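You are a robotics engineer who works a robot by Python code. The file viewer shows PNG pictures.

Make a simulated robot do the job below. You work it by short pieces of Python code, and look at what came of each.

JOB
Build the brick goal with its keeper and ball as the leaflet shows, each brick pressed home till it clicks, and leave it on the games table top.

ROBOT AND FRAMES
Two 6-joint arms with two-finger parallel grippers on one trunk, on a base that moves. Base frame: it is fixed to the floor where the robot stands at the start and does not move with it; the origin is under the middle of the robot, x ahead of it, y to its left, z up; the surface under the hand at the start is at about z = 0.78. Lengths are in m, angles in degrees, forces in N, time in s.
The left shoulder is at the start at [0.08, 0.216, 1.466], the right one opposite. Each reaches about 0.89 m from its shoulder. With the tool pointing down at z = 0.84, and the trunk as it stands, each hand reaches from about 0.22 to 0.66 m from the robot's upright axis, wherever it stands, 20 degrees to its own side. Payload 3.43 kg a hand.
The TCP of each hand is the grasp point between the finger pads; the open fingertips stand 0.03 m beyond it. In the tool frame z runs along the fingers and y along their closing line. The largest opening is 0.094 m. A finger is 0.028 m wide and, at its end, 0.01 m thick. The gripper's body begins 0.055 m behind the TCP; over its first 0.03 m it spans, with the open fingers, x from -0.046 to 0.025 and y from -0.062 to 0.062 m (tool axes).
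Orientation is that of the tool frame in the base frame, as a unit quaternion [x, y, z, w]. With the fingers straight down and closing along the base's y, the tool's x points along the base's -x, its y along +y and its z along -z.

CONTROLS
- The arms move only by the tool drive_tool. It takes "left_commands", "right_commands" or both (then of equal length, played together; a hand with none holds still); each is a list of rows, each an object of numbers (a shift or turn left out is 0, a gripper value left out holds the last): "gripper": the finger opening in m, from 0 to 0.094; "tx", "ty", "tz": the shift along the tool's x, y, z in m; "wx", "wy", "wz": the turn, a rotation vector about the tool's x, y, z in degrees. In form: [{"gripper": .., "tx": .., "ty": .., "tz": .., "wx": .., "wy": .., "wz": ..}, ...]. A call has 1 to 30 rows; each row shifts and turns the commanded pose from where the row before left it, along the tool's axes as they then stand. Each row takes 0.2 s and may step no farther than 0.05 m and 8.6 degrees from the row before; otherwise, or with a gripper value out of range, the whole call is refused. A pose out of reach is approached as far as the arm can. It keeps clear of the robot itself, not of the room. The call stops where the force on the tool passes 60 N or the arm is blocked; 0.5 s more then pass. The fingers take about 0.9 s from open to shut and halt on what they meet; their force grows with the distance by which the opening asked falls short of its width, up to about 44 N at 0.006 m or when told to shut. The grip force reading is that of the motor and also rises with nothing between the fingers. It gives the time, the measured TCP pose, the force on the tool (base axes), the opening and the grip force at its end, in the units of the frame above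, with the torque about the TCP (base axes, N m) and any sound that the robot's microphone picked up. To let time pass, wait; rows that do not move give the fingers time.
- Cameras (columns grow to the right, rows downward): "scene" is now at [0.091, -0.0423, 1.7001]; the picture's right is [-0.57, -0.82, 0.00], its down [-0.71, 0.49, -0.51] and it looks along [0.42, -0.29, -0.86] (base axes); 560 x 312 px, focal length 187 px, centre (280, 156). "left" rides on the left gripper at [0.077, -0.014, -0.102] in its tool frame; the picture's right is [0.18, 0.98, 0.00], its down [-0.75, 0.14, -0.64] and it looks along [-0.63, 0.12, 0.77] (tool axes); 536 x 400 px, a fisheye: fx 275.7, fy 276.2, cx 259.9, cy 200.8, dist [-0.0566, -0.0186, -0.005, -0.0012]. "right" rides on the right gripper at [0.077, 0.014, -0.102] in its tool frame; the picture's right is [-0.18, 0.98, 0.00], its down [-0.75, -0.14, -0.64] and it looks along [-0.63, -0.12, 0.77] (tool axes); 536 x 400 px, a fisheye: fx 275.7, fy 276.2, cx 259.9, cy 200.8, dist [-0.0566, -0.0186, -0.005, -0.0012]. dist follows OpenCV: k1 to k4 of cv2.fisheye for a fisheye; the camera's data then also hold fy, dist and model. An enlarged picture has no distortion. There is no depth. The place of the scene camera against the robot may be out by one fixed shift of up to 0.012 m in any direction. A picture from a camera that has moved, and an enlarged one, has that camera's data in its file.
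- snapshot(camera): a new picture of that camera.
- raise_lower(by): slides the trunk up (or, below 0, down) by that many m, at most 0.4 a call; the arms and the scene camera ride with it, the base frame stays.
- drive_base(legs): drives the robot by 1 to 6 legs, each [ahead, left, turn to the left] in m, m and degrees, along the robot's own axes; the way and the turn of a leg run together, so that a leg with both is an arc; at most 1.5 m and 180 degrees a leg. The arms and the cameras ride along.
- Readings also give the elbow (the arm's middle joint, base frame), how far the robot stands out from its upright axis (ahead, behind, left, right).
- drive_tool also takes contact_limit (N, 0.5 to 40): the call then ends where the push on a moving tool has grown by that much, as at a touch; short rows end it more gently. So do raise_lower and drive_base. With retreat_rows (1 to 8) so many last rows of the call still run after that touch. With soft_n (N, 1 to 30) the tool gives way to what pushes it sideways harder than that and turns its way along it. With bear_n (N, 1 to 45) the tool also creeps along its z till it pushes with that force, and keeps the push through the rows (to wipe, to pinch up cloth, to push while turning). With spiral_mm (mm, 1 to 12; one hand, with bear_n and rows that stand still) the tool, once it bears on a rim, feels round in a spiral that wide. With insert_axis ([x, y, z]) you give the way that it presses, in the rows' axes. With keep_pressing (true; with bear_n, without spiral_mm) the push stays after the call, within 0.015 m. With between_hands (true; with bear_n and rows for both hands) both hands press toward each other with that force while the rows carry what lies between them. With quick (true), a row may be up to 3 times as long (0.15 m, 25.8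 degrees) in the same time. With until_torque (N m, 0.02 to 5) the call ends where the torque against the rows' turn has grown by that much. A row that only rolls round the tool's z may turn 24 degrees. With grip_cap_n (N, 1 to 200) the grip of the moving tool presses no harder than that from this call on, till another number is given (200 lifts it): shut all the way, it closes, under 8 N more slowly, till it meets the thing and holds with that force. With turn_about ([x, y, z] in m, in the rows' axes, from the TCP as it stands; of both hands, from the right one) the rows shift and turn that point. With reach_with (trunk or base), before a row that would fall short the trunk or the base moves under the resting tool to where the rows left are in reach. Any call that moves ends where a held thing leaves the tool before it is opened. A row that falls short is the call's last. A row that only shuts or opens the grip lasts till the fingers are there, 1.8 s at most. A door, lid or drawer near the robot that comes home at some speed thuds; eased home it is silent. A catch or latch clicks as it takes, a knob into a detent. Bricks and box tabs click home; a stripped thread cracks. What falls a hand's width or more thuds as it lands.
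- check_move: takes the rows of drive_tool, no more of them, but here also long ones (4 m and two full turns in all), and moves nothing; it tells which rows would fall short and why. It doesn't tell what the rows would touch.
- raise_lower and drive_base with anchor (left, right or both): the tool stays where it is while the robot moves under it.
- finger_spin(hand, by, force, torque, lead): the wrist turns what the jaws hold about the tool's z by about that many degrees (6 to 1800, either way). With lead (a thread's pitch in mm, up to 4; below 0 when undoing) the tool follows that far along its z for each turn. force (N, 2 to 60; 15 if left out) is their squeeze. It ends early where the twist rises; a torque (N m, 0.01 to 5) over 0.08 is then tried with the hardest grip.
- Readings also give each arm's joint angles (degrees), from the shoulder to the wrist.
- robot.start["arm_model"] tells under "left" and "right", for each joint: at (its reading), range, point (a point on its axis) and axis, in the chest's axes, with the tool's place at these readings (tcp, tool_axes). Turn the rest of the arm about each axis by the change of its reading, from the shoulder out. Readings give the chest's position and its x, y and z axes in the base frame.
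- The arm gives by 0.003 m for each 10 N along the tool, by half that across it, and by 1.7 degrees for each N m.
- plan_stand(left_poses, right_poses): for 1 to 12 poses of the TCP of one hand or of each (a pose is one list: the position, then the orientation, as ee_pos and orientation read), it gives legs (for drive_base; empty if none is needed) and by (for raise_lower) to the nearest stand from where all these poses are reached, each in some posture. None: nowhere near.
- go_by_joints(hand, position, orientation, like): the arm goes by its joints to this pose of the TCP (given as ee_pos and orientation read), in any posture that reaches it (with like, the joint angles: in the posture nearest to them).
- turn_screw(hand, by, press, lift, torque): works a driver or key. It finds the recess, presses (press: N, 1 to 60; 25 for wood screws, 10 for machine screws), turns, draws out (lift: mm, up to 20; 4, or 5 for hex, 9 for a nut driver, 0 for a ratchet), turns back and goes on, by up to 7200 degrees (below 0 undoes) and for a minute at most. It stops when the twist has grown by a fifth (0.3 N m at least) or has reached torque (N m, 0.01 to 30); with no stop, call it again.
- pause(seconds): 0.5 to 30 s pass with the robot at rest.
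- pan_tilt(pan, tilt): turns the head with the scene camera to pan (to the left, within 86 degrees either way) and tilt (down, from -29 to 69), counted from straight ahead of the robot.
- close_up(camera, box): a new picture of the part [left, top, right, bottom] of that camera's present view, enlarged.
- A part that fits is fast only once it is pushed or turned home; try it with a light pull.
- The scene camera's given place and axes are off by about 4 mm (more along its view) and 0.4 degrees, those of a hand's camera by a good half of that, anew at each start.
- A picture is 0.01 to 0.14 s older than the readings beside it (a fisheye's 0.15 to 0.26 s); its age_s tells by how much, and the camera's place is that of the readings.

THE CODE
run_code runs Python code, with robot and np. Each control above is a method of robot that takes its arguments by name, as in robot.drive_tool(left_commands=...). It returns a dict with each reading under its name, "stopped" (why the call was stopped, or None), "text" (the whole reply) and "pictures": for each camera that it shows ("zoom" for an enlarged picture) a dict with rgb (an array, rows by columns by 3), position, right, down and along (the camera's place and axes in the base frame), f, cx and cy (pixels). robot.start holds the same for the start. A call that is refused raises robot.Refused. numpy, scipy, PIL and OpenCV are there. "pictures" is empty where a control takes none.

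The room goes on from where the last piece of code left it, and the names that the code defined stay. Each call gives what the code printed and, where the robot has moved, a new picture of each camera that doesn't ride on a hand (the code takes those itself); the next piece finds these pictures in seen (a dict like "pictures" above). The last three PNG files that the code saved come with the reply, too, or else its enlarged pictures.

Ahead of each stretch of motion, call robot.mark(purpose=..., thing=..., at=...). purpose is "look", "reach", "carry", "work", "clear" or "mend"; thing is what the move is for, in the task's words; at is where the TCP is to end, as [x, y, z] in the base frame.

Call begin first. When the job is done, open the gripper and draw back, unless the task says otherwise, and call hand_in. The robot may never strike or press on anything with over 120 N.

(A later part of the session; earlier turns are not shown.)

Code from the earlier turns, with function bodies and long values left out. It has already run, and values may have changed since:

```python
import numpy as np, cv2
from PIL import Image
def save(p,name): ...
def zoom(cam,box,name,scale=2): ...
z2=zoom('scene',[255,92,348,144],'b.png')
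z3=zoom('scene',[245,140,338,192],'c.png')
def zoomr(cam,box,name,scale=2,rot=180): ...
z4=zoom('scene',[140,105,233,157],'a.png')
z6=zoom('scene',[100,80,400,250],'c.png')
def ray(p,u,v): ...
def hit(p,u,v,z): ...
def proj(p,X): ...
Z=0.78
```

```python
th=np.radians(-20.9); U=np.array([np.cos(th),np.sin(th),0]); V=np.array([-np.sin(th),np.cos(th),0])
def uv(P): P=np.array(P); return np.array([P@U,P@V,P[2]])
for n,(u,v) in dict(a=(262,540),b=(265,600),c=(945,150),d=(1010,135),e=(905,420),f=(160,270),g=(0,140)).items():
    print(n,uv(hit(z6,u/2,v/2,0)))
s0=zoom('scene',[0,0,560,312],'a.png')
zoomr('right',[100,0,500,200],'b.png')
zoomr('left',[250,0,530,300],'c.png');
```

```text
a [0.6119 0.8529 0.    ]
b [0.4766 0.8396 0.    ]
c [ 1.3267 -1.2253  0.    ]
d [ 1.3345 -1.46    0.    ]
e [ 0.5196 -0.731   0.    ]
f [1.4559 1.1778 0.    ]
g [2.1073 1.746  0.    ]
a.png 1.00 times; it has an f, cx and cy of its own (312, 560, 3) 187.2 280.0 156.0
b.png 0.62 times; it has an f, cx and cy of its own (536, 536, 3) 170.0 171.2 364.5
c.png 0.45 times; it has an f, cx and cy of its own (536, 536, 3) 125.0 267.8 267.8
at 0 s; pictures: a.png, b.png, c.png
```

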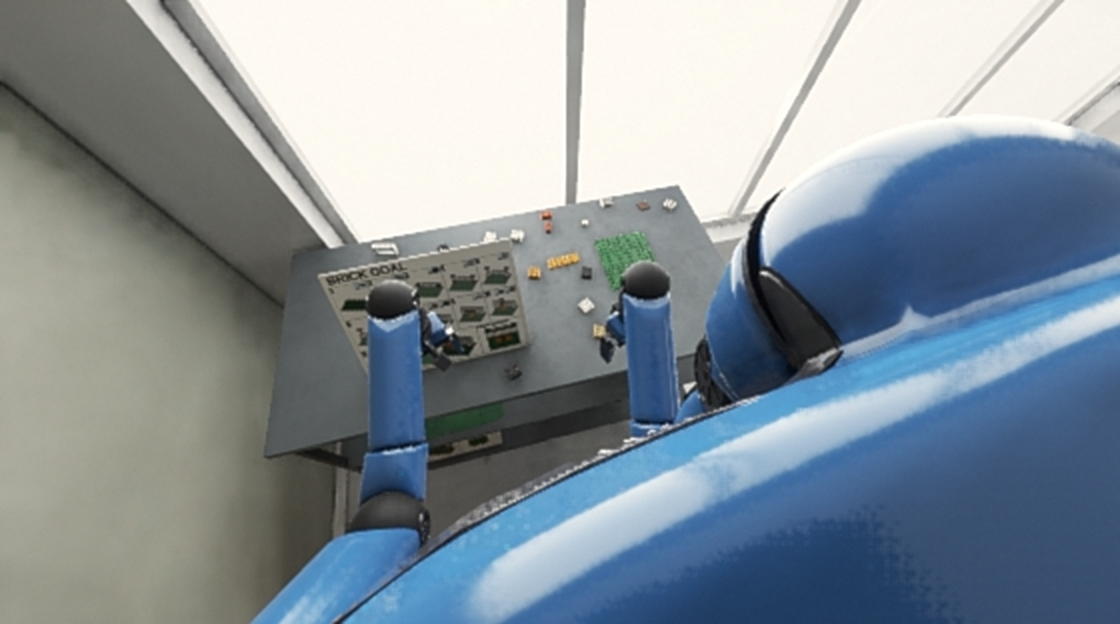

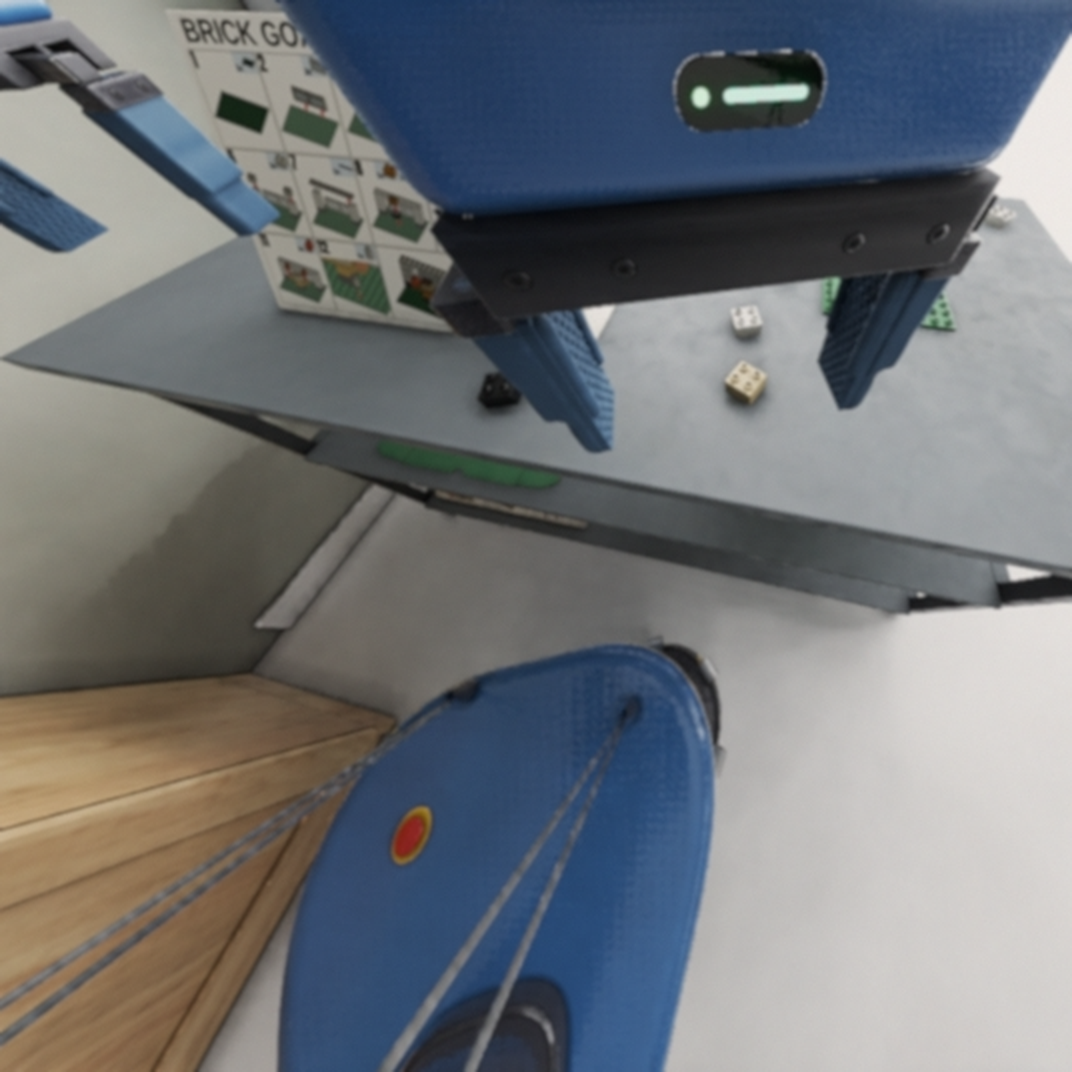

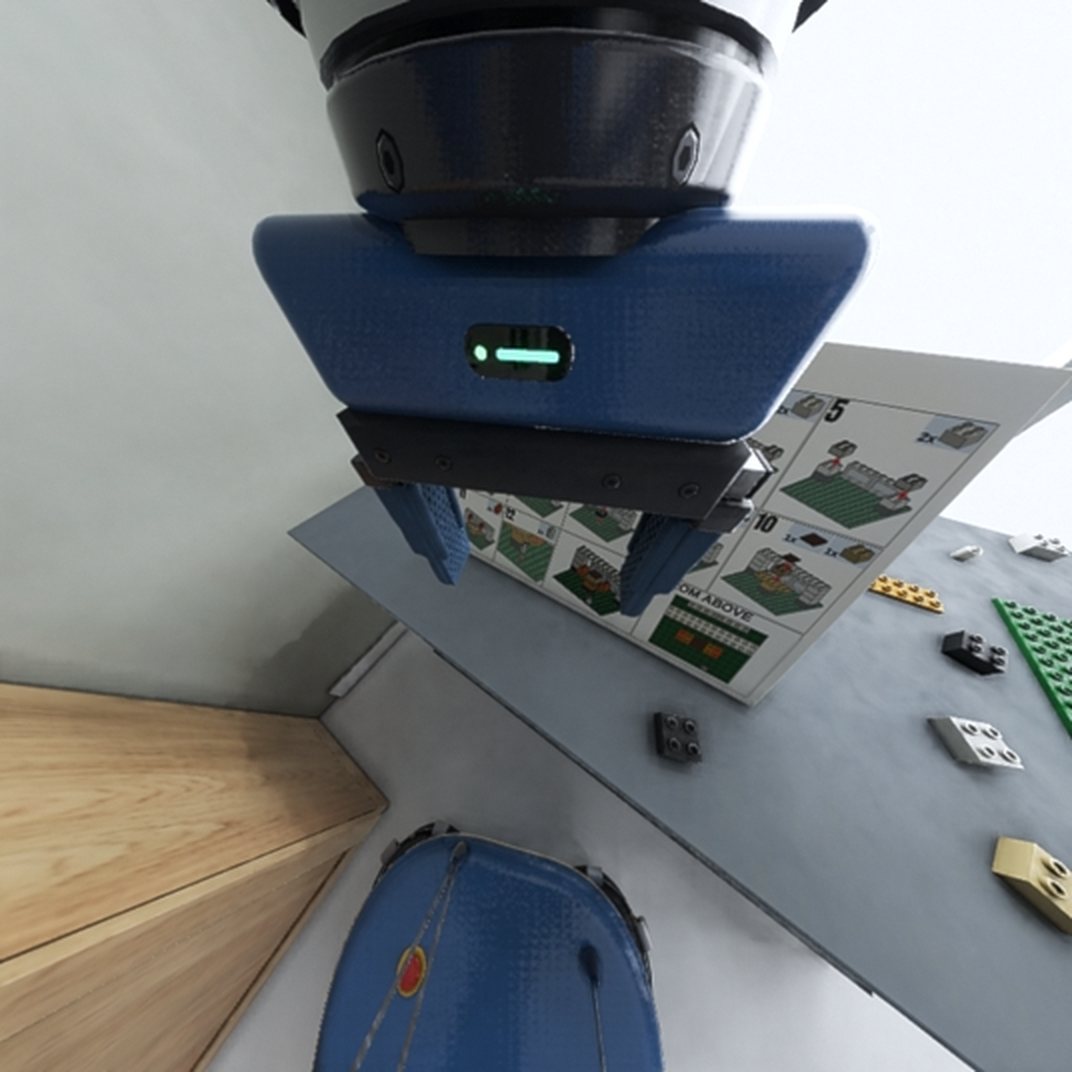

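```python
pb=robot.close_up(camera='right',box=[100,0,500,200])['pictures']['zoom']
pc=robot.close_up(camera='left',box=[250,0,530,300])['pictures']['zoom']
def R(u,v): return (536-u/2,536-v/2)
def tri(rays):
    A=np.zeros((3,3));b=np.zeros(3)
    for o,d in rays:
        M=np.eye(3)-np.outer(d,d);A+=M;b+=M@o
    X=np.linalg.solve(A,b)
    return X,[round(float(np.linalg.norm(np.cross(X-o,d))),4) for o,d in rays]
print('cab corner',uv(hit(pb,*R(395,720),0)),uv(hit(pc,*R(388,805),0)))
print('cab wall',uv(hit(pb,*R(252,673),0)),uv(hit(pc,*R(320,716),0)))
print('cab back',uv(hit(pb,*R(200,1070),0)),uv(hit(pc,*R(210,1070),0)))
print('leg R',uv(hit(pb,*R(905,610),0)),uv(hit(pc,*R(873,993),0)))
print('leg L',uv(hit(pb,*R(428,502),0)),uv(hit(pc,*R(433,652),0)))
print('base front',tri([ray(pb,*R(465,690)),ray(pc,*R(458,850))]),tri([ray(pb,*R(632,708)),ray(pc,*R(590,960))]))
for z in (0.1,0.2,0.3):
    print(z,hit(pc,*R(440,825),z),hit(pc,*R(520,848),z),hit(pc,*R(600,868),z),hit(pc,*R(650,930),z),hit(pb,*R(660,640),z),hit(pb,*R(722,740),z))
zoomr('right',[440,200,510,320],'a.png')
print('leaflet TR',tri([ray(pc,*R(1070,368)),ray(z6,578/2,144/2)]))
print('leaflet TL',tri([ray(pb,*R(166,10)),ray(z6,225/2,212/2)]))
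print('leaflet BR',tri([ray(pc,*R(753,706)),ray(z6,617/2,340/2)]))
print('table NL',tri([ray(pc,*R(288,533)),ray(z6,127/2,545/2),ray(pb,*R(2,358))]))
```

```text
cab corner [0.0514 0.4548 0.    ] [0.0496 0.4438 0.    ]
cab wall [0.0572 0.8392 0.    ] [0.066  0.8338 0.    ]
cab back [-0.3097  0.4586  0.    ] [-0.3832  0.4398  0.    ]
leg R [ 0.4424 -0.6638  0.    ] [ 0.4279 -0.7336  0.    ]
leg L [0.4566 0.7127 0.    ] [0.4281 0.6509 0.    ]
base front (array([0.2288, 0.1131, 0.2841]), [0.0002, 0.0002]) (array([ 0.1549, -0.16  ,  0.2809]), [0.0005, 0.0005])
0.1 [0.2163 0.2047 0.1   ] [ 0.217  -0.0108  0.1   ] [ 0.2222 -0.2104  0.1   ] [ 0.1559 -0.3219  0.1   ] [ 0.2334 -0.182   0.1   ] [ 0.0653 -0.2909  0.1   ]
0.2 [0.2369 0.1825 0.2   ] [ 0.2375 -0.0112  0.2   ] [ 0.2421 -0.1907  0.2   ] [ 0.1826 -0.291   0.2   ] [ 0.2322 -0.1976  0.2   ] [ 0.081  -0.2955  0.2   ]
0.3 [0.2574 0.1603 0.3   ] [ 0.2579 -0.0117  0.3   ] [ 0.2621 -0.171   0.3   ] [ 0.2092 -0.26    0.3   ] [ 0.231  -0.2131  0.3   ] [ 0.0968 -0.3     0.3   ]
a.png 0.90 times; it has an f, cx and cy of its own (536, 536, 3) 249.4 1.0 1.0
leaflet TR (array([ 0.6347, -0.2802,  1.0441]), [0.0003, 0.0003])
leaflet TL (array([0.7754, 0.114 , 1.0491]), [0.0011, 0.0011])
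leaflet BR (array([ 0.4907, -0.2257,  0.7868]), [0.0008, 0.0008])
table NL (array([0.6071, 0.4328, 0.7838]), [0.0024, 0.0021, 0.0025])
at 0 s; pictures: a.png
```

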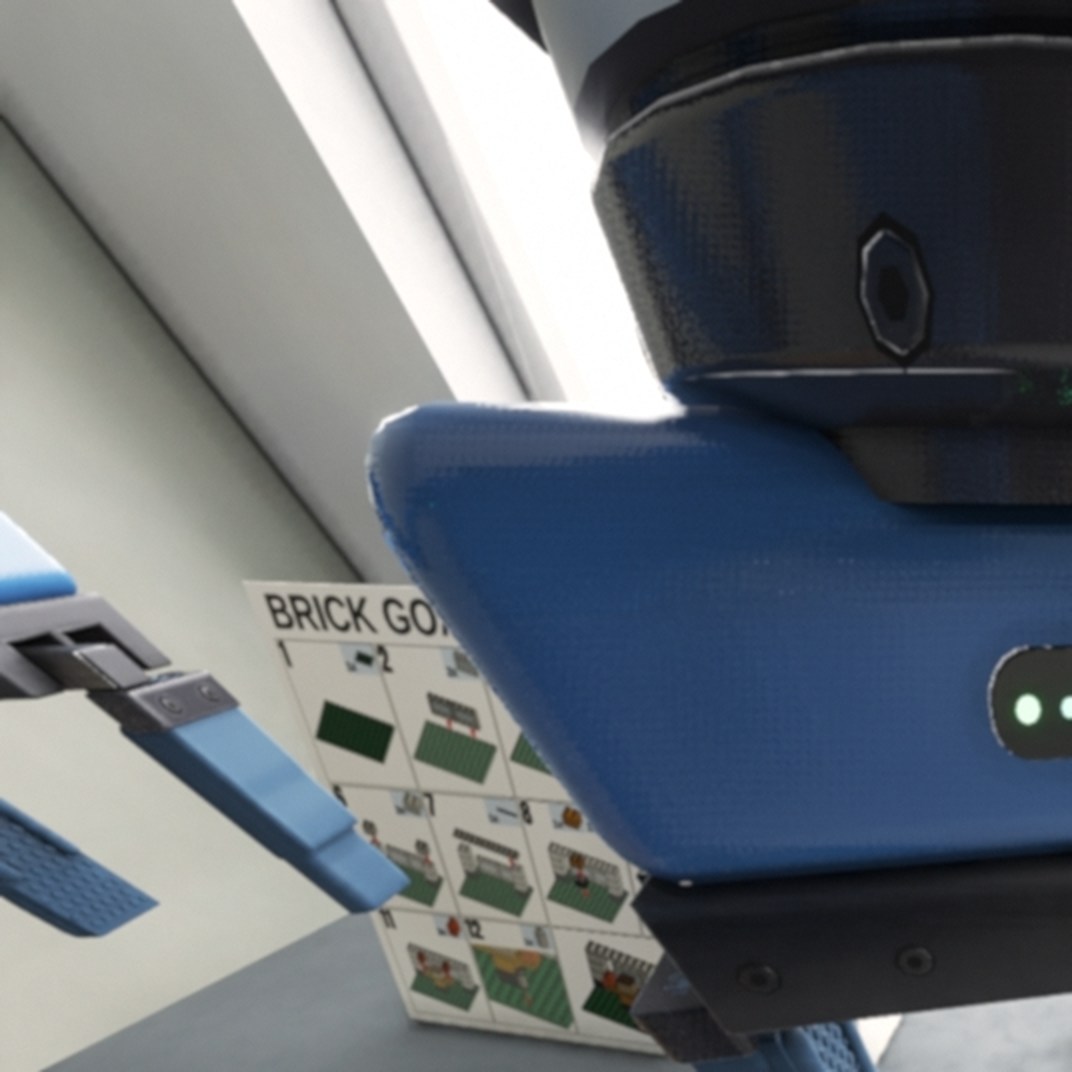

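```python
pr=robot.snapshot(camera='right')['pictures']['right']
pa=robot.close_up(camera='right',box=[440,200,510,320])['pictures']['zoom']
def box_of(pz,pf,pts):
    q=[]
    for (u,v) in pts:
        o,d=ray(pz,*R(u,v)); q.append(proj(pf,o+d)[0])
    q=np.array(q); return [int(q[:,0].min()),int(q[:,1].min()),int(q[:,0].max())+1,int(q[:,1].max())+1]
b=box_of(pa,pr,[(390,650),(500,790)]); print(b); zoomr('right',b,'a.png')
b=box_of(pa,pr,[(420,800),(630,930)]); print(b); zoomr('right',b,'b.png')
from scipy.spatial.transform import Rotation as Rot
def Rdown(yaw):  # yaw deg: hand turned about base z from the start orientation
    return Rot.from_euler('z',yaw,degrees=True)*Rot.from_quat([0,1,0,0])
def W(u,v,z): return U*u+V*v+np.array([0,0,z])
for name,(u,v) in dict(win=(0.96,0.334),blk=(0.923,0.162),or1=(0.988,-0.181),w1=(0.999,-0.392),w2=(.935,-.595),plate=(0.84,-0.39)).items():
    P=list(W(u,v,0.815))+list(Rdown(-21).as_quat())
    for h in ('left_poses','right_poses'):
        r=robot.plan_stand(**{h:[P]}); print(name,h,r['text'])
```

```text
[469, 304, 478, 336]
a.png 6.62 times; it has an f, cx and cy of its own (536, 536, 3) 1824.2 -2020.0 -1017.5
[448, 260, 486, 295]
b.png 4.48 times; it has an f, cx and cy of its own (536, 536, 3) 1234.6 -1083.2 -238.9
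win left_poses legs: None
by: None
win right_poses legs: None
by: None
blk left_poses legs: None
by: None
blk right_poses legs: None
by: None
or1 left_poses legs: None
by: None
or1 right_poses legs: None
by: None
w1 left_poses legs: [[0.3, -1.2, 0.0]]
by: -0.2
w1 right_poses legs: None
by: None
w2 left_poses legs: [[0.15, -1.125, 0.0]]
by: -0.1
w2 right_poses legs: None
by: None
plate left_poses legs: [[0.15, -1.125, 0.0]]
by: -0.2
plate right_poses legs: [[0.0, -0.225, 0.0], [0.0, 0.0, 15.0]]
by: -0.3
at 0 s; pictures: scene, a.png, b.png
```

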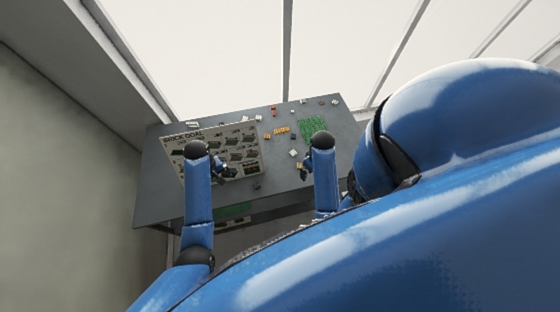

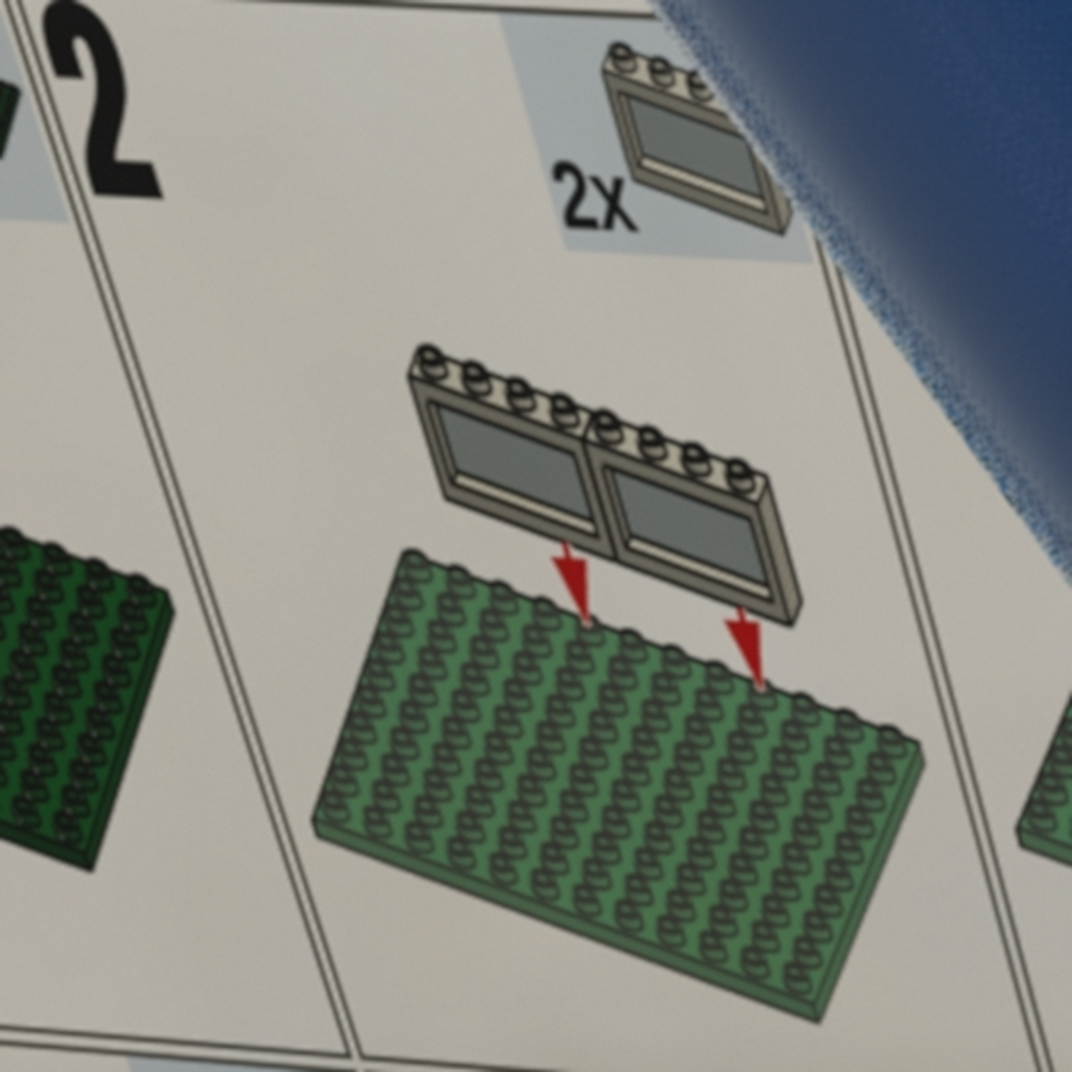

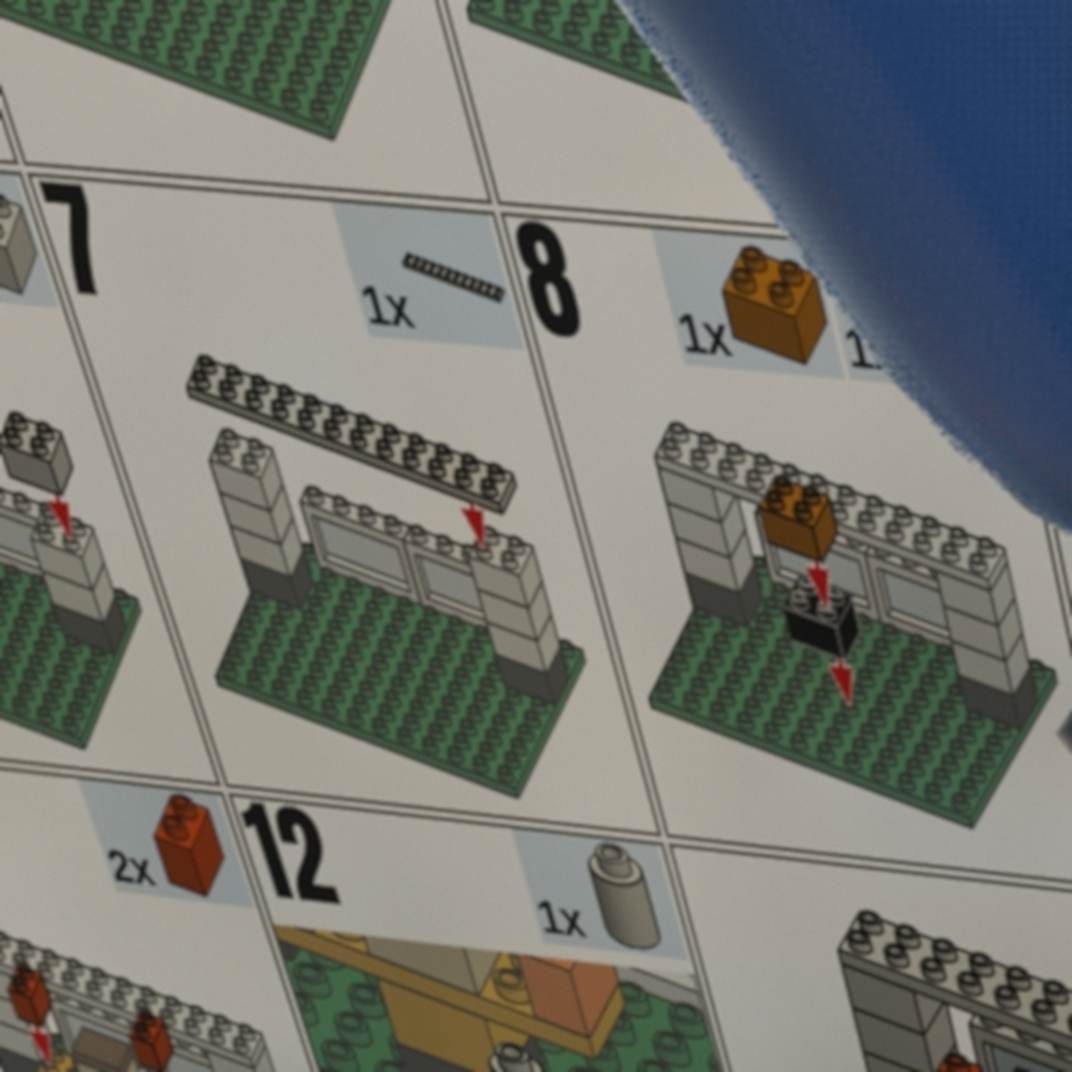

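```python
pl=robot.snapshot(camera='left')['pictures']['left']
def ortho(p,z,xr,yr,res=0.002,frame='base'):
    xs=np.arange(xr[1],xr[0],-res); ys=np.arange(yr[1],yr[0],-res)
    X,Y=np.meshgrid(xs,ys,indexing='ij')
    if frame=='base': P=np.stack([X,Y,np.full_like(X,z)],-1).reshape(-1,3)
    else: P=(X[...,None]*U+Y[...,None]*V+np.array([0,0,z])).reshape(-1,3)
    q=proj(p,P); front=((P-p['position'])@p['along'])>0
    q[~front]=-10
    q=q.reshape(X.shape+(2,)).astype(np.float32)
    return cv2.remap(np.ascontiguousarray(p['rgb']),q[...,0]-0.0,q[...,1]-0.0,cv2.INTER_LINEAR)
def grid(im,xr,yr,res,step=0.1):
    im=im.copy()
    for x in np.arange(np.ceil(xr[0]/step)*step,xr[1],step):
        r=int((xr[1]-x)/res); cv2.line(im,(0,r),(im.shape[1],r),(255,255,0),1); cv2.putText(im,'%.2f'%x,(2,r-2),0,0.4,(255,0,0),1)
    for y in np.arange(np.ceil(yr[0]/step)*step,yr[1],step):
        c=int((yr[1]-y)/res); cv2.line(im,(c,0),(c,im.shape[0]),(255,255,0),1); cv2.putText(im,'%.2f'%y,(c+2,12),0,0.4,(255,0,0),1)
    return im
xr=(-0.45,0.45);yr=(-0.45,0.45)
a=grid(ortho(pc,0.2,xr,yr,0.0012),xr,yr,0.0012); b=grid(ortho(pb,0.2,xr,yr,0.0012),xr,yr,0.0012)
Image.fromarray(np.hstack([a,b])).save('a.png')
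zoomr('right',[40,0,280,110],'b.png')
zoomr('left',[330,0,460,100],'c.png');
```

```text
b.png 0.87 times; it has an f, cx and cy of its own (536, 536, 3) 239.3 513.0 513.0
c.png 1.04 times; it has an f, cx and cy of its own (536, 536, 3) 286.9 -79.5 615.2
at 0 s; pictures: a.png, b.png, c.png
```

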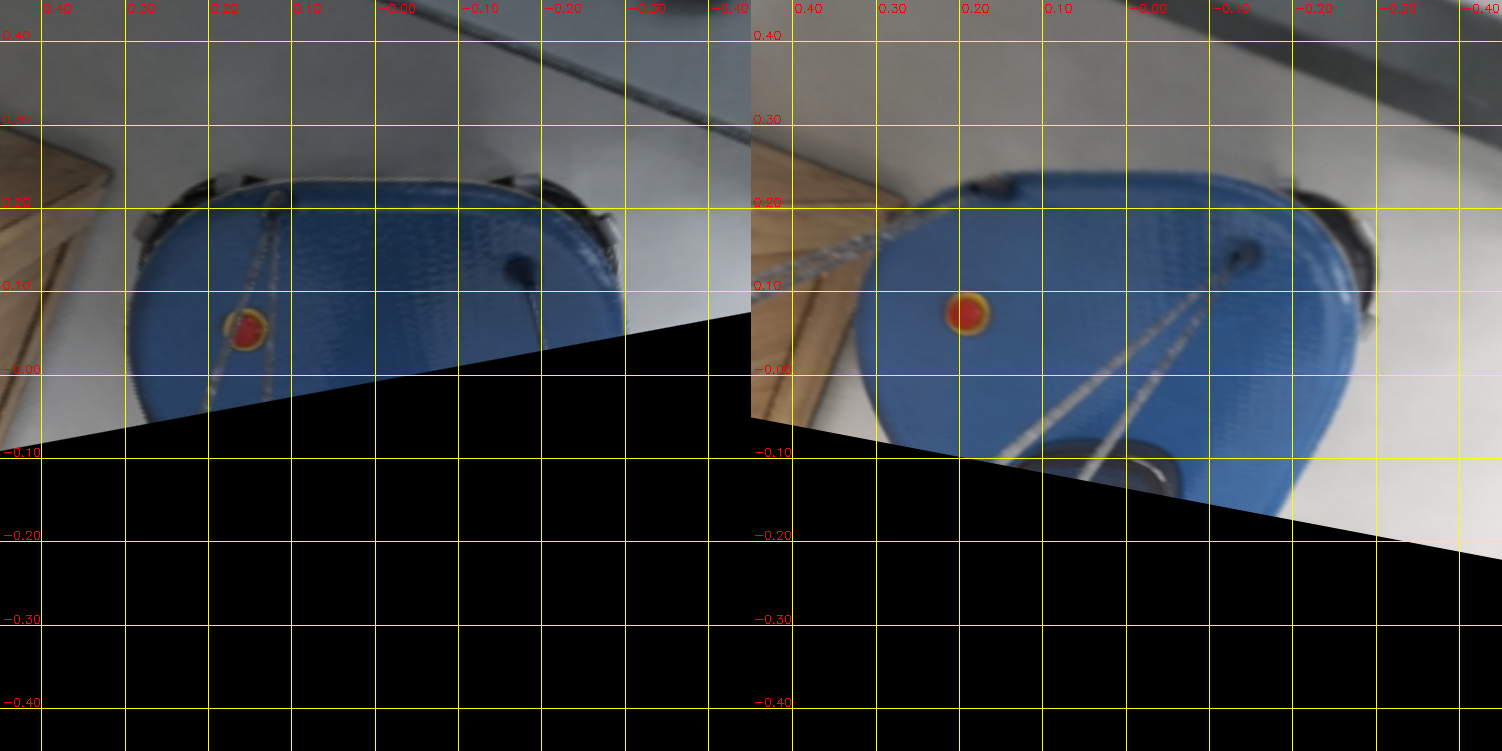

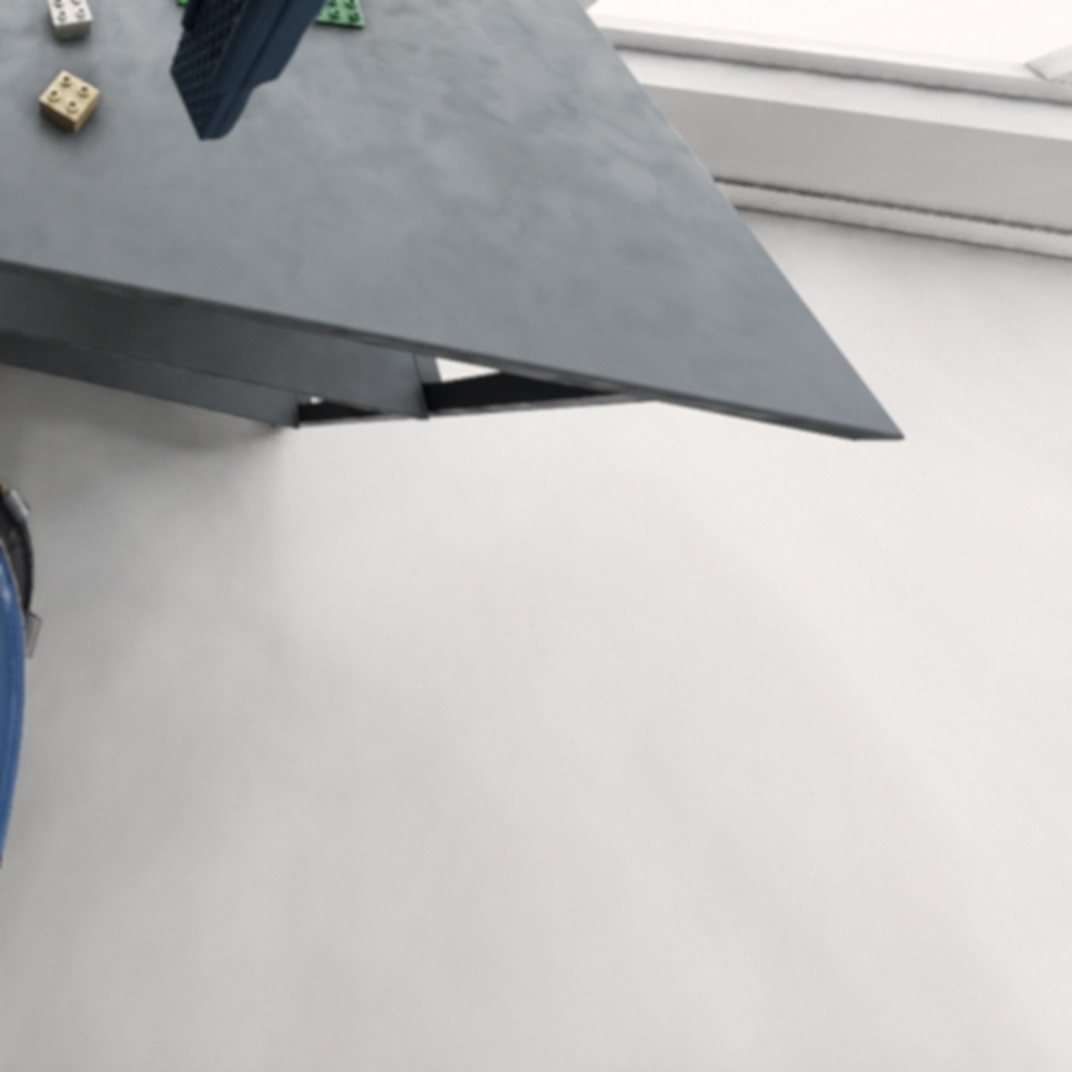

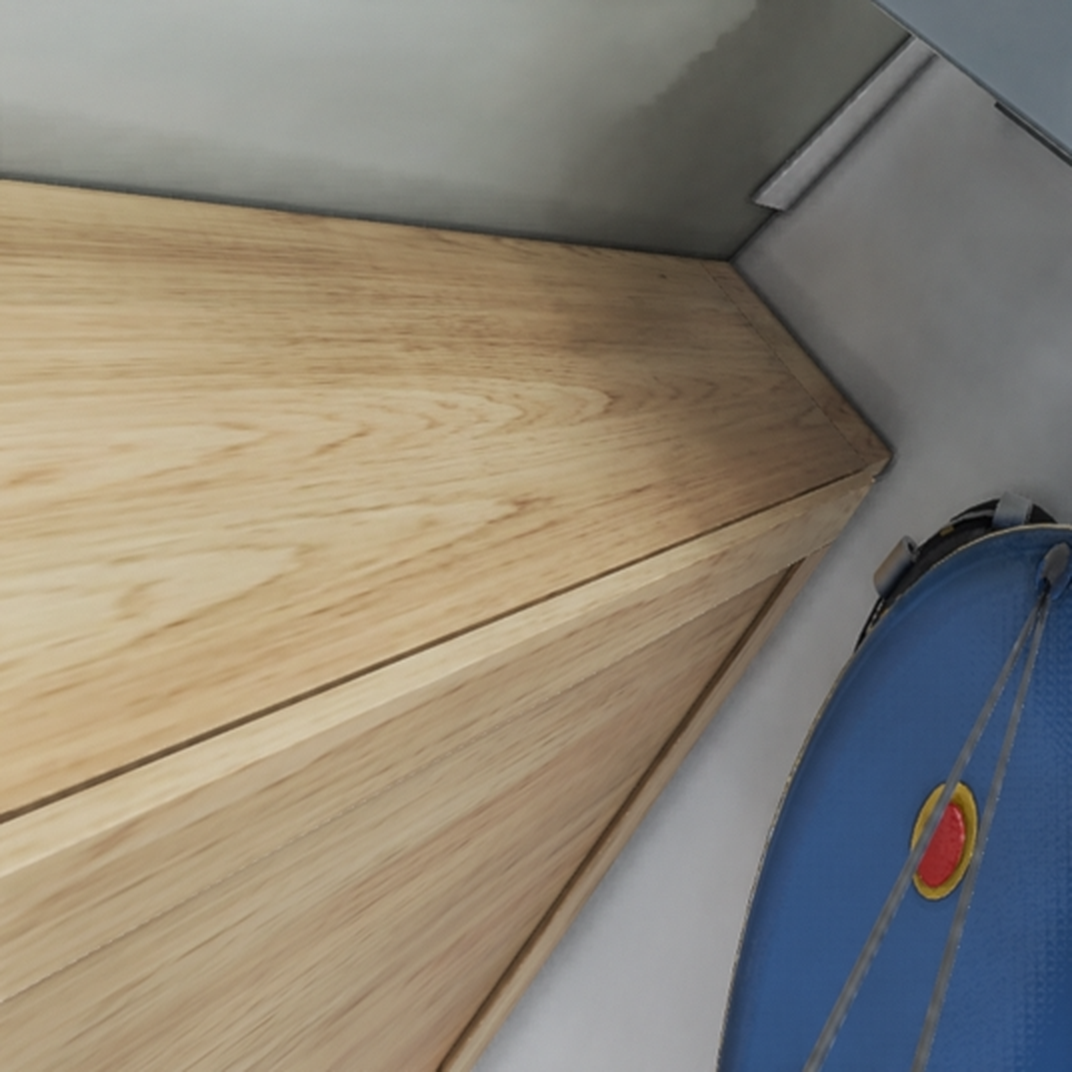

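```python
from scipy.optimize import least_squares
AM=robot.start['arm_model']
def fk(hand,q):
    m=AM[hand]; Rm=np.eye(3); t=np.zeros(3); pts=[]
    for i in range(7):
        p=np.array(m['point'][i]); a=np.array(m['axis'][i]); pts.append(Rm@p+t)
        if np.linalg.norm(a)<0.5: continue
        Ri=Rot.from_rotvec(a/np.linalg.norm(a)*np.radians(q[i]-m['at'][i])).as_matrix()
        t=Rm@(p-Ri@p)+t; Rm=Rm@Ri
    return Rm@np.array(m['tcp'])+t, Rm@np.array(m['tool_axes']).T, np.array(pts)
IDX=[0,1,3,4,5,6]
def ik(hand,P,Rt,base,q0=None):
    # base: x,y,heading(deg),chest z
    Rb=Rot.from_euler('z',base[2],degrees=True).as_matrix(); c=np.array([base[0],base[1],base[3]])
    Pl=Rb.T@(np.array(P)-c); Rl=Rb.T@Rt
    m=AM[hand]; rg=np.array(m['range'])[IDX]
    if q0 is None:
        sh=np.array(m['point'][1]); d=Pl-Rl[:,2]*0.205-sh; yaw=np.degrees(np.arctan2(d[1],d[0]))
        ty=np.degrees(np.arctan2(-Rl[1,0],-Rl[0,0]))
        q1=yaw if hand=='left' else -yaw
        q7=((ty-yaw+180)%360-180)*(1 if hand=='left' else -1)
        q0=[q1,40,0,60,0,-95,q7]
    x0=np.clip(np.array(q0,float)[IDX],rg[:,0]+.1,rg[:,1]-.1)
    def full(x): q=np.zeros(7); q[IDX]=x; return q
    def res(x):
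        p,Rr,_=fk(hand,full(x)); return np.r_[(p-Pl)*10,Rot.from_matrix(Rr@Rl.T).as_rotvec()*3]
    s=least_squares(res,x0,bounds=(rg[:,0],rg[:,1]),x_scale=57.)
    q=full(s.x); p,Rr,pts=fk(hand,q)
    return q,np.linalg.norm(s.fun[:3])/10+np.linalg.norm(s.fun[3:])/3*0.1,(Rb@pts.T).T+c
for e in (2,5,8,10,15,20,30,40):
    p,Rr,pts=fk('right',[0,90,0,e,0,0,0]); print(e,np.linalg.norm(pts[5]-pts[1]),pts[3],pts[4],pts[5])
# wires on the base
def plane(p,a,b):
    o,d1=ray(p,*R(*a)); o,d2=ray(p,*R(*b)); n=np.cross(d1,d2); return o,n/np.linalg.norm(n)
for A,B in (((((458,850),(355,1070))),((465,690),(0,1005))),(((458,850),(400,1070)),((465,690),(0,1040))),(((590,960),(605,1070)),((632,708),(385,1070))),(((590,960),(605,1070)),((632,708),(465,1070)))):
    o1,n1=plane(pc,*A);o2,n2=plane(pb,*B); d=np.cross(n1,n2); print(d/d[2])
```

```text
2 0.6812447873929283 [ 0.4422 -0.2155  0.0372] [ 0.5451 -0.2155  0.0038] [ 0.7609 -0.2155  0.0114]
5 0.6826387820858767 [ 0.4422 -0.2155  0.0372] [ 0.5467 -0.2155  0.0093] [ 0.7618 -0.2155  0.0281]
8 0.6835669323605822 [ 0.4422 -0.2155  0.0372] [ 0.548  -0.2155  0.0148] [ 0.7619 -0.2155  0.0449]
10 0.6839265652817391 [ 0.4422 -0.2155  0.0372] [ 0.5487 -0.2155  0.0185] [ 0.7614 -0.2155  0.056 ]
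15 0.6839179865400371 [ 0.4422 -0.2155  0.0372] [ 0.55   -0.2155  0.0278] [ 0.7586 -0.2155  0.0838]
20 0.6826130623992988 [ 0.4422 -0.2155  0.0372] [ 0.5504 -0.2155  0.0373] [ 0.7533 -0.2155  0.1112]
30 0.6761267363647986 [ 0.4422 -0.2155  0.0372] [ 0.5487 -0.2155  0.056 ] [ 0.7357 -0.2155  0.1641]
40 0.6645176026405022 [ 0.4422 -0.2155  0.0372] [ 0.5438 -0.2155  0.0742] [ 0.7093 -0.2155  0.2131]
[-0.2199 -0.0138  1.    ]
[-0.1995 -0.1473  1.    ]
[-0.1332  0.0368  1.    ]
[-0.2219  0.0096  1.    ]
at 0 s; pictures: none, as the robot has not moved
```

```python
z7=zoom('scene',[150,175,370,270],'a.png')
p2=zoomr('right',[200,20,400,110],'b.png')
```

```text
a.png 2.55 times; it has an f, cx and cy of its own (312, 560, 3) 476.5 330.9 -13.3
b.png 1.92 times; it has an f, cx and cy of its own (536, 536, 3) 528.4 144.3 611.6
at 0 s; pictures: a.png, b.png
```

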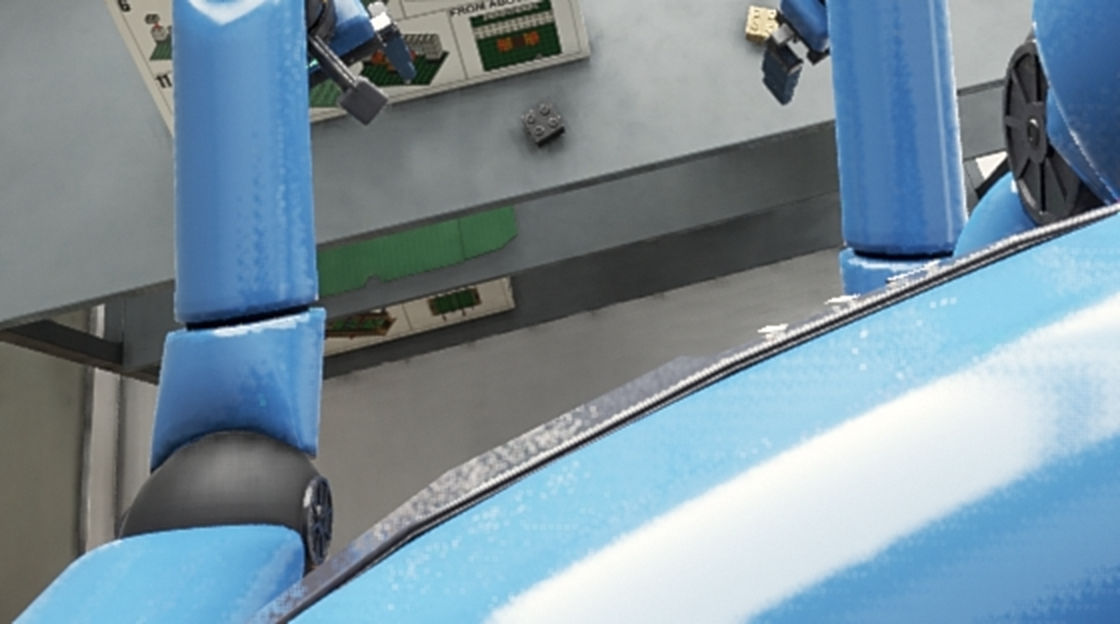

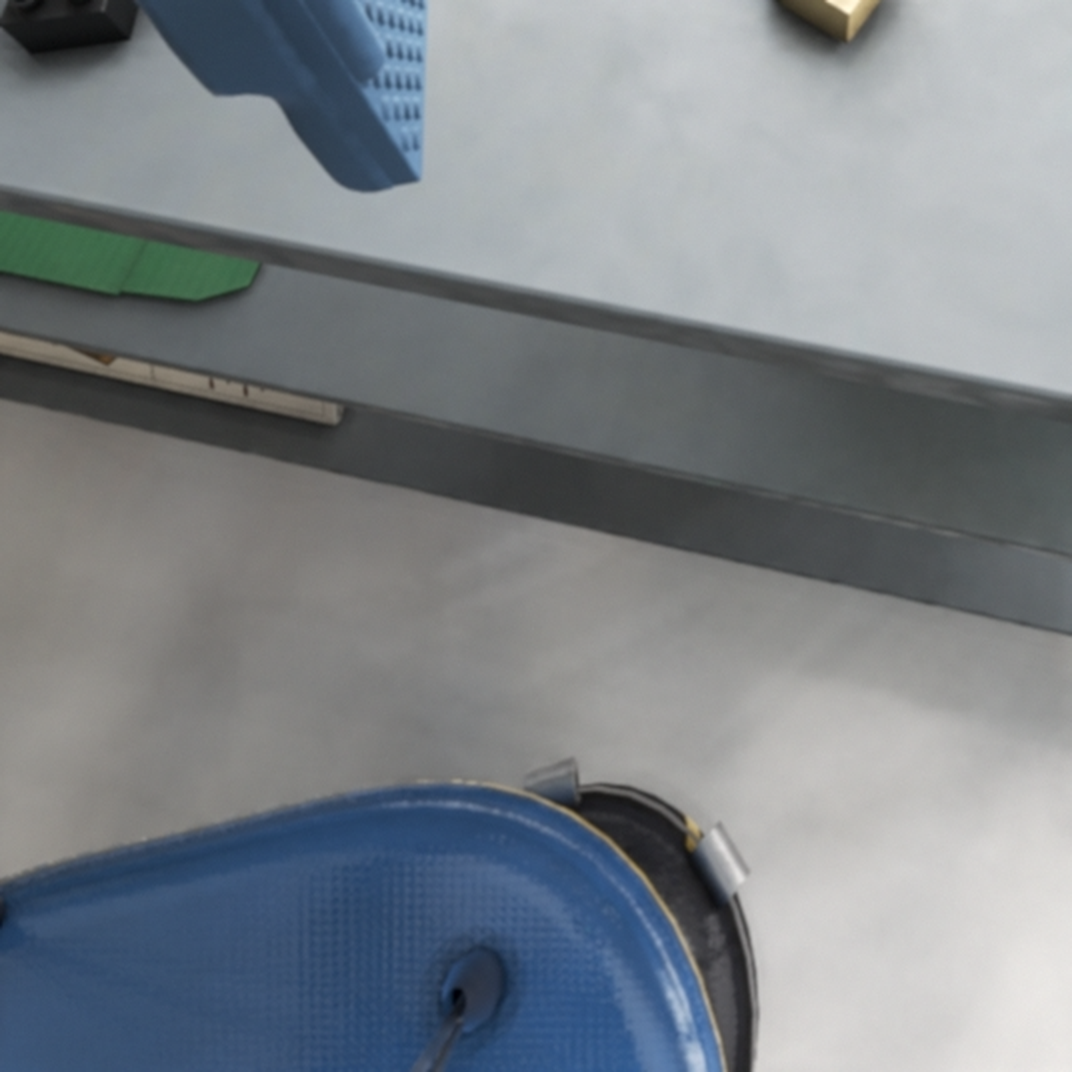

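```python
def uz(r1,r2):
    (o1,d1),(o2,d2)=r1,r2
    a=uv(o1)[[0,2]];b=uv(d1)[[0,2]];c=uv(o2)[[0,2]];d=uv(d2)[[0,2]]
    t=np.linalg.solve(np.c_[b,-d],c-a); return a+b*t[0]
print('lower',uz(ray(z7,600/2,310/2),ray(p2,*R(500,513))))
print('mid',uz(ray(z7,600/2,252/2),ray(p2,*R(500,438))))
print('top',uz(ray(z7,600/2,175/2),ray(p2,*R(500,285))))

# ---- motion helpers, table frame (u,v,z), yaw relative to u
TH=-20.9
RT=Rot.from_euler('z',TH,degrees=True).as_matrix()   # table -> base
R0=Rot.from_quat([0,1,0,0]).as_matrix()
def Rtool(yaw,pitch=0,roll=0):   # in table frame
    return Rot.from_euler('ZYX',[yaw,-pitch,roll],degrees=True).as_matrix()@R0
def eul(Rm):
    e=Rot.from_matrix(Rm@R0.T).as_euler('ZYX',degrees=True); return np.array([e[0],-e[1],e[2]])
S={'r':robot.start}
def upd(r):
    S['r']=r; return r
def pose(hand='right',r=None):
    r=r or S['r']
    return RT.T@np.array(r[hand+'_ee_pos']), RT.T@Rot.from_quat(r[hand+'_orientation']).as_matrix()
def pose6(hand='right',r=None):
    P,Rm=pose(hand,r); return np.r_[P,eul(Rm)]
def basepose(r=None):
    r=r or S['r']; x,y,h=r['robot x, y, heading']; c=RT.T@np.array(r['chest position']); ax=RT.T@np.array(r['chest axes'][0])
    return np.array([c[0],c[1],np.degrees(np.arctan2(ax[1],ax[0])),c[2]])
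def sample(wps,step=0.04,astep=7.5,smooth=1,n=None):
    wps=[np.array(w,float) for w in wps]
    cost=[0]
    for a,b in zip(wps[:-1],wps[1:]):
        cost.append(cost[-1]+max(np.linalg.norm(b[:3]-a[:3])/step,np.linalg.norm(b[3:6]-a[3:6])/astep,1e-3))
    N=int(np.ceil(cost[-1])) if n is None else n-2*smooth
    s=np.linspace(0,cost[-1],N+1); A=np.array(wps)
    X=np.stack([np.interp(s,cost,A[:,k]) for k in range(A.shape[1])],1)
    for _ in range(smooth):
        X=np.vstack([X[:1],X[:1],X,X[-1:],X[-1:]]); X=0.25*X[:-2]+0.5*X[1:-1]+0.25*X[2:]
    return X
def rows_of(X,grip=None):
    rows=[]
    for i,(a,b) in enumerate(zip(X[:-1],X[1:])):
        Ra=Rtool(*a[3:6]);Rb=Rtool(*b[3:6]); t=Ra.T@(b[:3]-a[:3]); w=Rot.from_matrix(Ra.T@Rb).as_rotvec(degrees=True)
        row=dict(tx=t[0],ty=t[1],tz=t[2],wx=w[0],wy=w[1],wz=w[2]); row={k:float(v) for k,v in row.items()}
        if grip is not None:
            g=grip(i,len(X)-1) if callable(grip) else grip
            if g is not None: row['gripper']=float(g)
        rows.append(row)
    return rows
def mark(purpose,thing,P): robot.mark(purpose=purpose,thing=thing,at=[float(x) for x in RT@np.array(P[:3])])
def b2t(x,y,z,base=None):
    b=basepose() if base is None else base; h=np.radians(b[2]); return np.array([b[0]+x*np.cos(h)-y*np.sin(h),b[1]+x*np.sin(h)+y*np.cos(h),z])
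print(basepose(),pose6('left'),pose6('right'))
hb=basepose()[2]
XR=sample([pose6('right'),np.r_[b2t(0.24,-0.56,1.09),hb-45,0,0],np.r_[b2t(0.09,-0.72,1.16),hb-90,0,0]])
XL=sample([pose6('left'),np.r_[b2t(0.17,0.235,0.92),hb,0,0]],n=len(XR)-1)
print(len(XR),len(XL))
print(robot.check_move(left_commands=rows_of(XL),right_commands=rows_of(XR))['text'])
print(ik('left',XL[-1,:3],Rtool(*XL[-1,3:]),basepose()))
print(ik('right',XR[-1,:3],Rtool(*XR[-1,3:]),basepose()))
```

```text
lower [0.4215 0.1248]
mid [0.4186 0.4786]
top [0.3978 0.8284]
[ 0.001  -0.0003 20.9     1.4662] [ 0.4654  0.1753  0.9904 20.9    -0.     -0.1146] [ 0.403  -0.2223  0.9896 20.8999  0.1146  0.1146]
16 16
right hand would fall short: row 2, 3, 4, 5, 6, 7, 8, 9, 10, 11, 12, 13, 14 (row 2: joint 5 at its end (1 is at the shoulder); short by 0.008 m and 1.0 degrees; no clear posture reaches the last pose from here; it does with the tool turned by [-21.0, -21.0, 0.0] degrees about the base axes; with reach_with the robot looks for a place from which the rows are in reach)
(array([ 12.0955, -43.5832,   0.    , 130.6128,  -0.008 , -87.0296, -12.0951]), np.float64(3.4488021075621906e-12), array([[-0.0015,  0.2297,  1.5683],
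       [-0.0015,  0.2297,  1.4664],
       [-0.0643,  0.1889,  1.3877],
       [-0.1886,  0.1082,  1.1784],
       [-0.105 ,  0.1625,  1.1361],
       [ 0.0759,  0.2799,  1.125 ],
       [ 0.0759,  0.2799,  1.055 ]]))
(array([  88.8324,   32.2662,    0.    ,   90.1829,   -0.0139, -115.    ,    1.1565]), np.float64(0.0693550359907864), array([[ 0.1523, -0.1732,  1.5683],
       [ 0.1524, -0.1732,  1.4664],
       [ 0.1742, -0.227 ,  1.3745],
       [ 0.2368, -0.3815,  1.1797],
       [ 0.2765, -0.4794,  1.203 ],
       [ 0.345 , -0.6483,  1.3189],
       [ 0.3484, -0.6567,  1.2495]]))
at 0 s; pictures: scene
```

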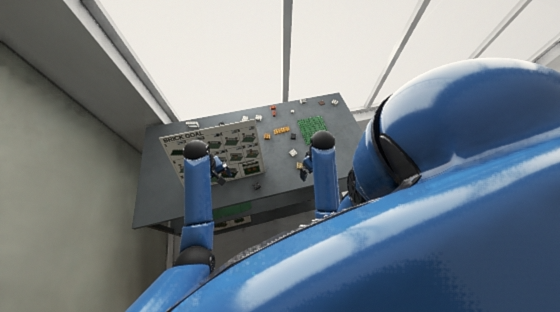

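```python
def planar(d,dz):
    # wrist at d ahead of, dz below the shoulder -> shoulder pitch, elbow, forearm slope (up +)
    L1=np.hypot(0.3624,0.0372); a1=np.arctan2(0.0372,0.3624)
    L2=np.hypot(0.3187,0.0258); a2=np.arctan2(-0.0258,0.3187)-np.radians(2)
    D=np.hypot(d,dz)
    c=(D*D-L1*L1-L2*L2)/(2*L1*L2)
    if abs(c)>1: return None
    b=np.arccos(c); el=b+a1-a2
    s=np.arctan2(-dz,d)-np.arctan2(L2*np.sin(b),L1+L2*np.cos(b))-a1
    return np.degrees(s)+90,np.degrees(el),np.degrees(s+el)
print(planar(0.471,0.270))
for dz in (0,0.05,0.1,0.14,0.18,0.2,0.22,0.25,0.28,0.3,0.35,0.4):
    ok=[d for d in np.arange(0.05,0.7,0.005) if planar(d,dz) and planar(d,dz)[2]<24 and planar(d,dz)[1]<145]
    print(dz,round(min(ok),3),round(max(ok),3),len(ok))
XR=sample([pose6('right'),np.r_[b2t(0.27,-0.62,1.015),hb-48,0,0],np.r_[b2t(0.09,-0.80,1.11),hb-90,0,0]])
XL=sample([pose6('left'),np.r_[b2t(0.17,0.235,0.92),hb,0,0]],n=len(XR)-1)
print(robot.check_move(left_commands=rows_of(XL),right_commands=rows_of(XR))['text'])
```

```text
(np.float64(19.61940216963731), np.float64(87.6184255949584), np.float64(17.237827764595707))
0 0.66 0.68 5
0.05 0.64 0.68 9
0.1 0.615 0.675 13
0.14 0.585 0.665 17
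0.18 0.545 0.655 23
0.2 0.52 0.65 27
0.22 0.49 0.645 32
0.25 0.125 0.635 56
0.28 0.05 0.62 115
0.3 0.05 0.61 113
0.35 0.05 0.585 108
0.4 0.05 0.55 101
right hand would fall short: row 12 (row 12: joint 5 at its end (1 is at the shoulder); short by 0.03 m and 5.0 degrees; another posture of the arm reaches the last pose; with reach_with the robot looks for a place from which the rows are in reach)
at 0 s; pictures: scene
```

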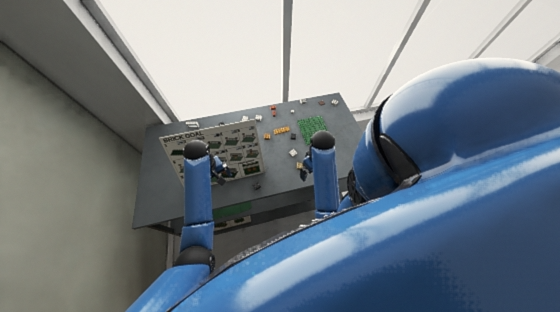

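```python
XR=sample([pose6('right'),np.r_[b2t(0.28,-0.66,1.01),hb-48,0,0],np.r_[b2t(0.09,-0.81,1.09),hb-90,0,0]])
XL=sample([pose6('left'),np.r_[b2t(0.17,0.235,0.92),hb,0,0]],n=len(XR)-1)
t=robot.check_move(left_commands=rows_of(XL),right_commands=rows_of(XR))['text']; print(t)
if 'short' not in t or 'no row' in t:
    mark('reach','window brick',[0.96,0.334,0.84])
    r=upd(robot.drive_tool(left_commands=rows_of(XL),right_commands=rows_of(XR))); print(r['text'])
    print(pose6('right'),XR[-1],pose6('left'),XL[-1])
```

```text
every row is in reach
time: 3.9
left_ee_pos: [0.1705, 0.2367, 0.9193]
left_orientation: [0.001, 1.0, -0.001, 0.0]
left_contact_force: [0.2, 0.4, 0.8]
left_torque: [-0.02, 0.01, 0.0]
left_finger_gap: 0.0942
left_gripper_force: 0.1
left_joint angles: [12.7, -43.5, 0.0, 130.6, 0.0, -87.1, -12.8]
left_elbow: [-0.137, 0.1655, 1.1747]
right_ee_pos: [0.092, -0.8107, 1.0918]
right_orientation: [0.71, 0.705, 0.001, -0.002]
right_contact_force: [0.6, 0.4, -0.2]
right_torque: [-0.01, 0.03, 0.02]
right_finger_gap: 0.0941
right_gripper_force: 0.0
right_joint angles: [88.9, 44.9, 0.0, 62.8, 0.1, -107.9, 1.5]
right_elbow: [0.083, -0.4991, 1.2329]
left joints allow a turn about the tool's z of: [160.0, -180.0]
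right joints allow a turn about the tool's z of: [170.0, -170.0]
trunk travel left (down, up): [-0.797, 0.043]
robot x, y, heading: [0.0014, 0.0007, 0.2]
stands out: [0.305, 0.332, 0.304, 0.857]
chest position: [0.001, -0.0005, 1.4662]
chest axes: [[1.0, 0.0, -0.0003], [0.0, 1.0, 0.0], [0.0003, 0.0, 1.0]]
head pan, tilt: [-34.8, 59.5]
[  0.3752  -0.7245   1.0918 -69.5051  -0.2427  -0.0818] [  0.374   -0.7249   1.09   -69.1      0.       0.    ] [ 0.0748  0.282   0.9193 20.7854  0.0001 -0.1146] [ 0.0759  0.2799  0.92   20.9     0.      0.    ]
at 4 s; pictures: scene
```

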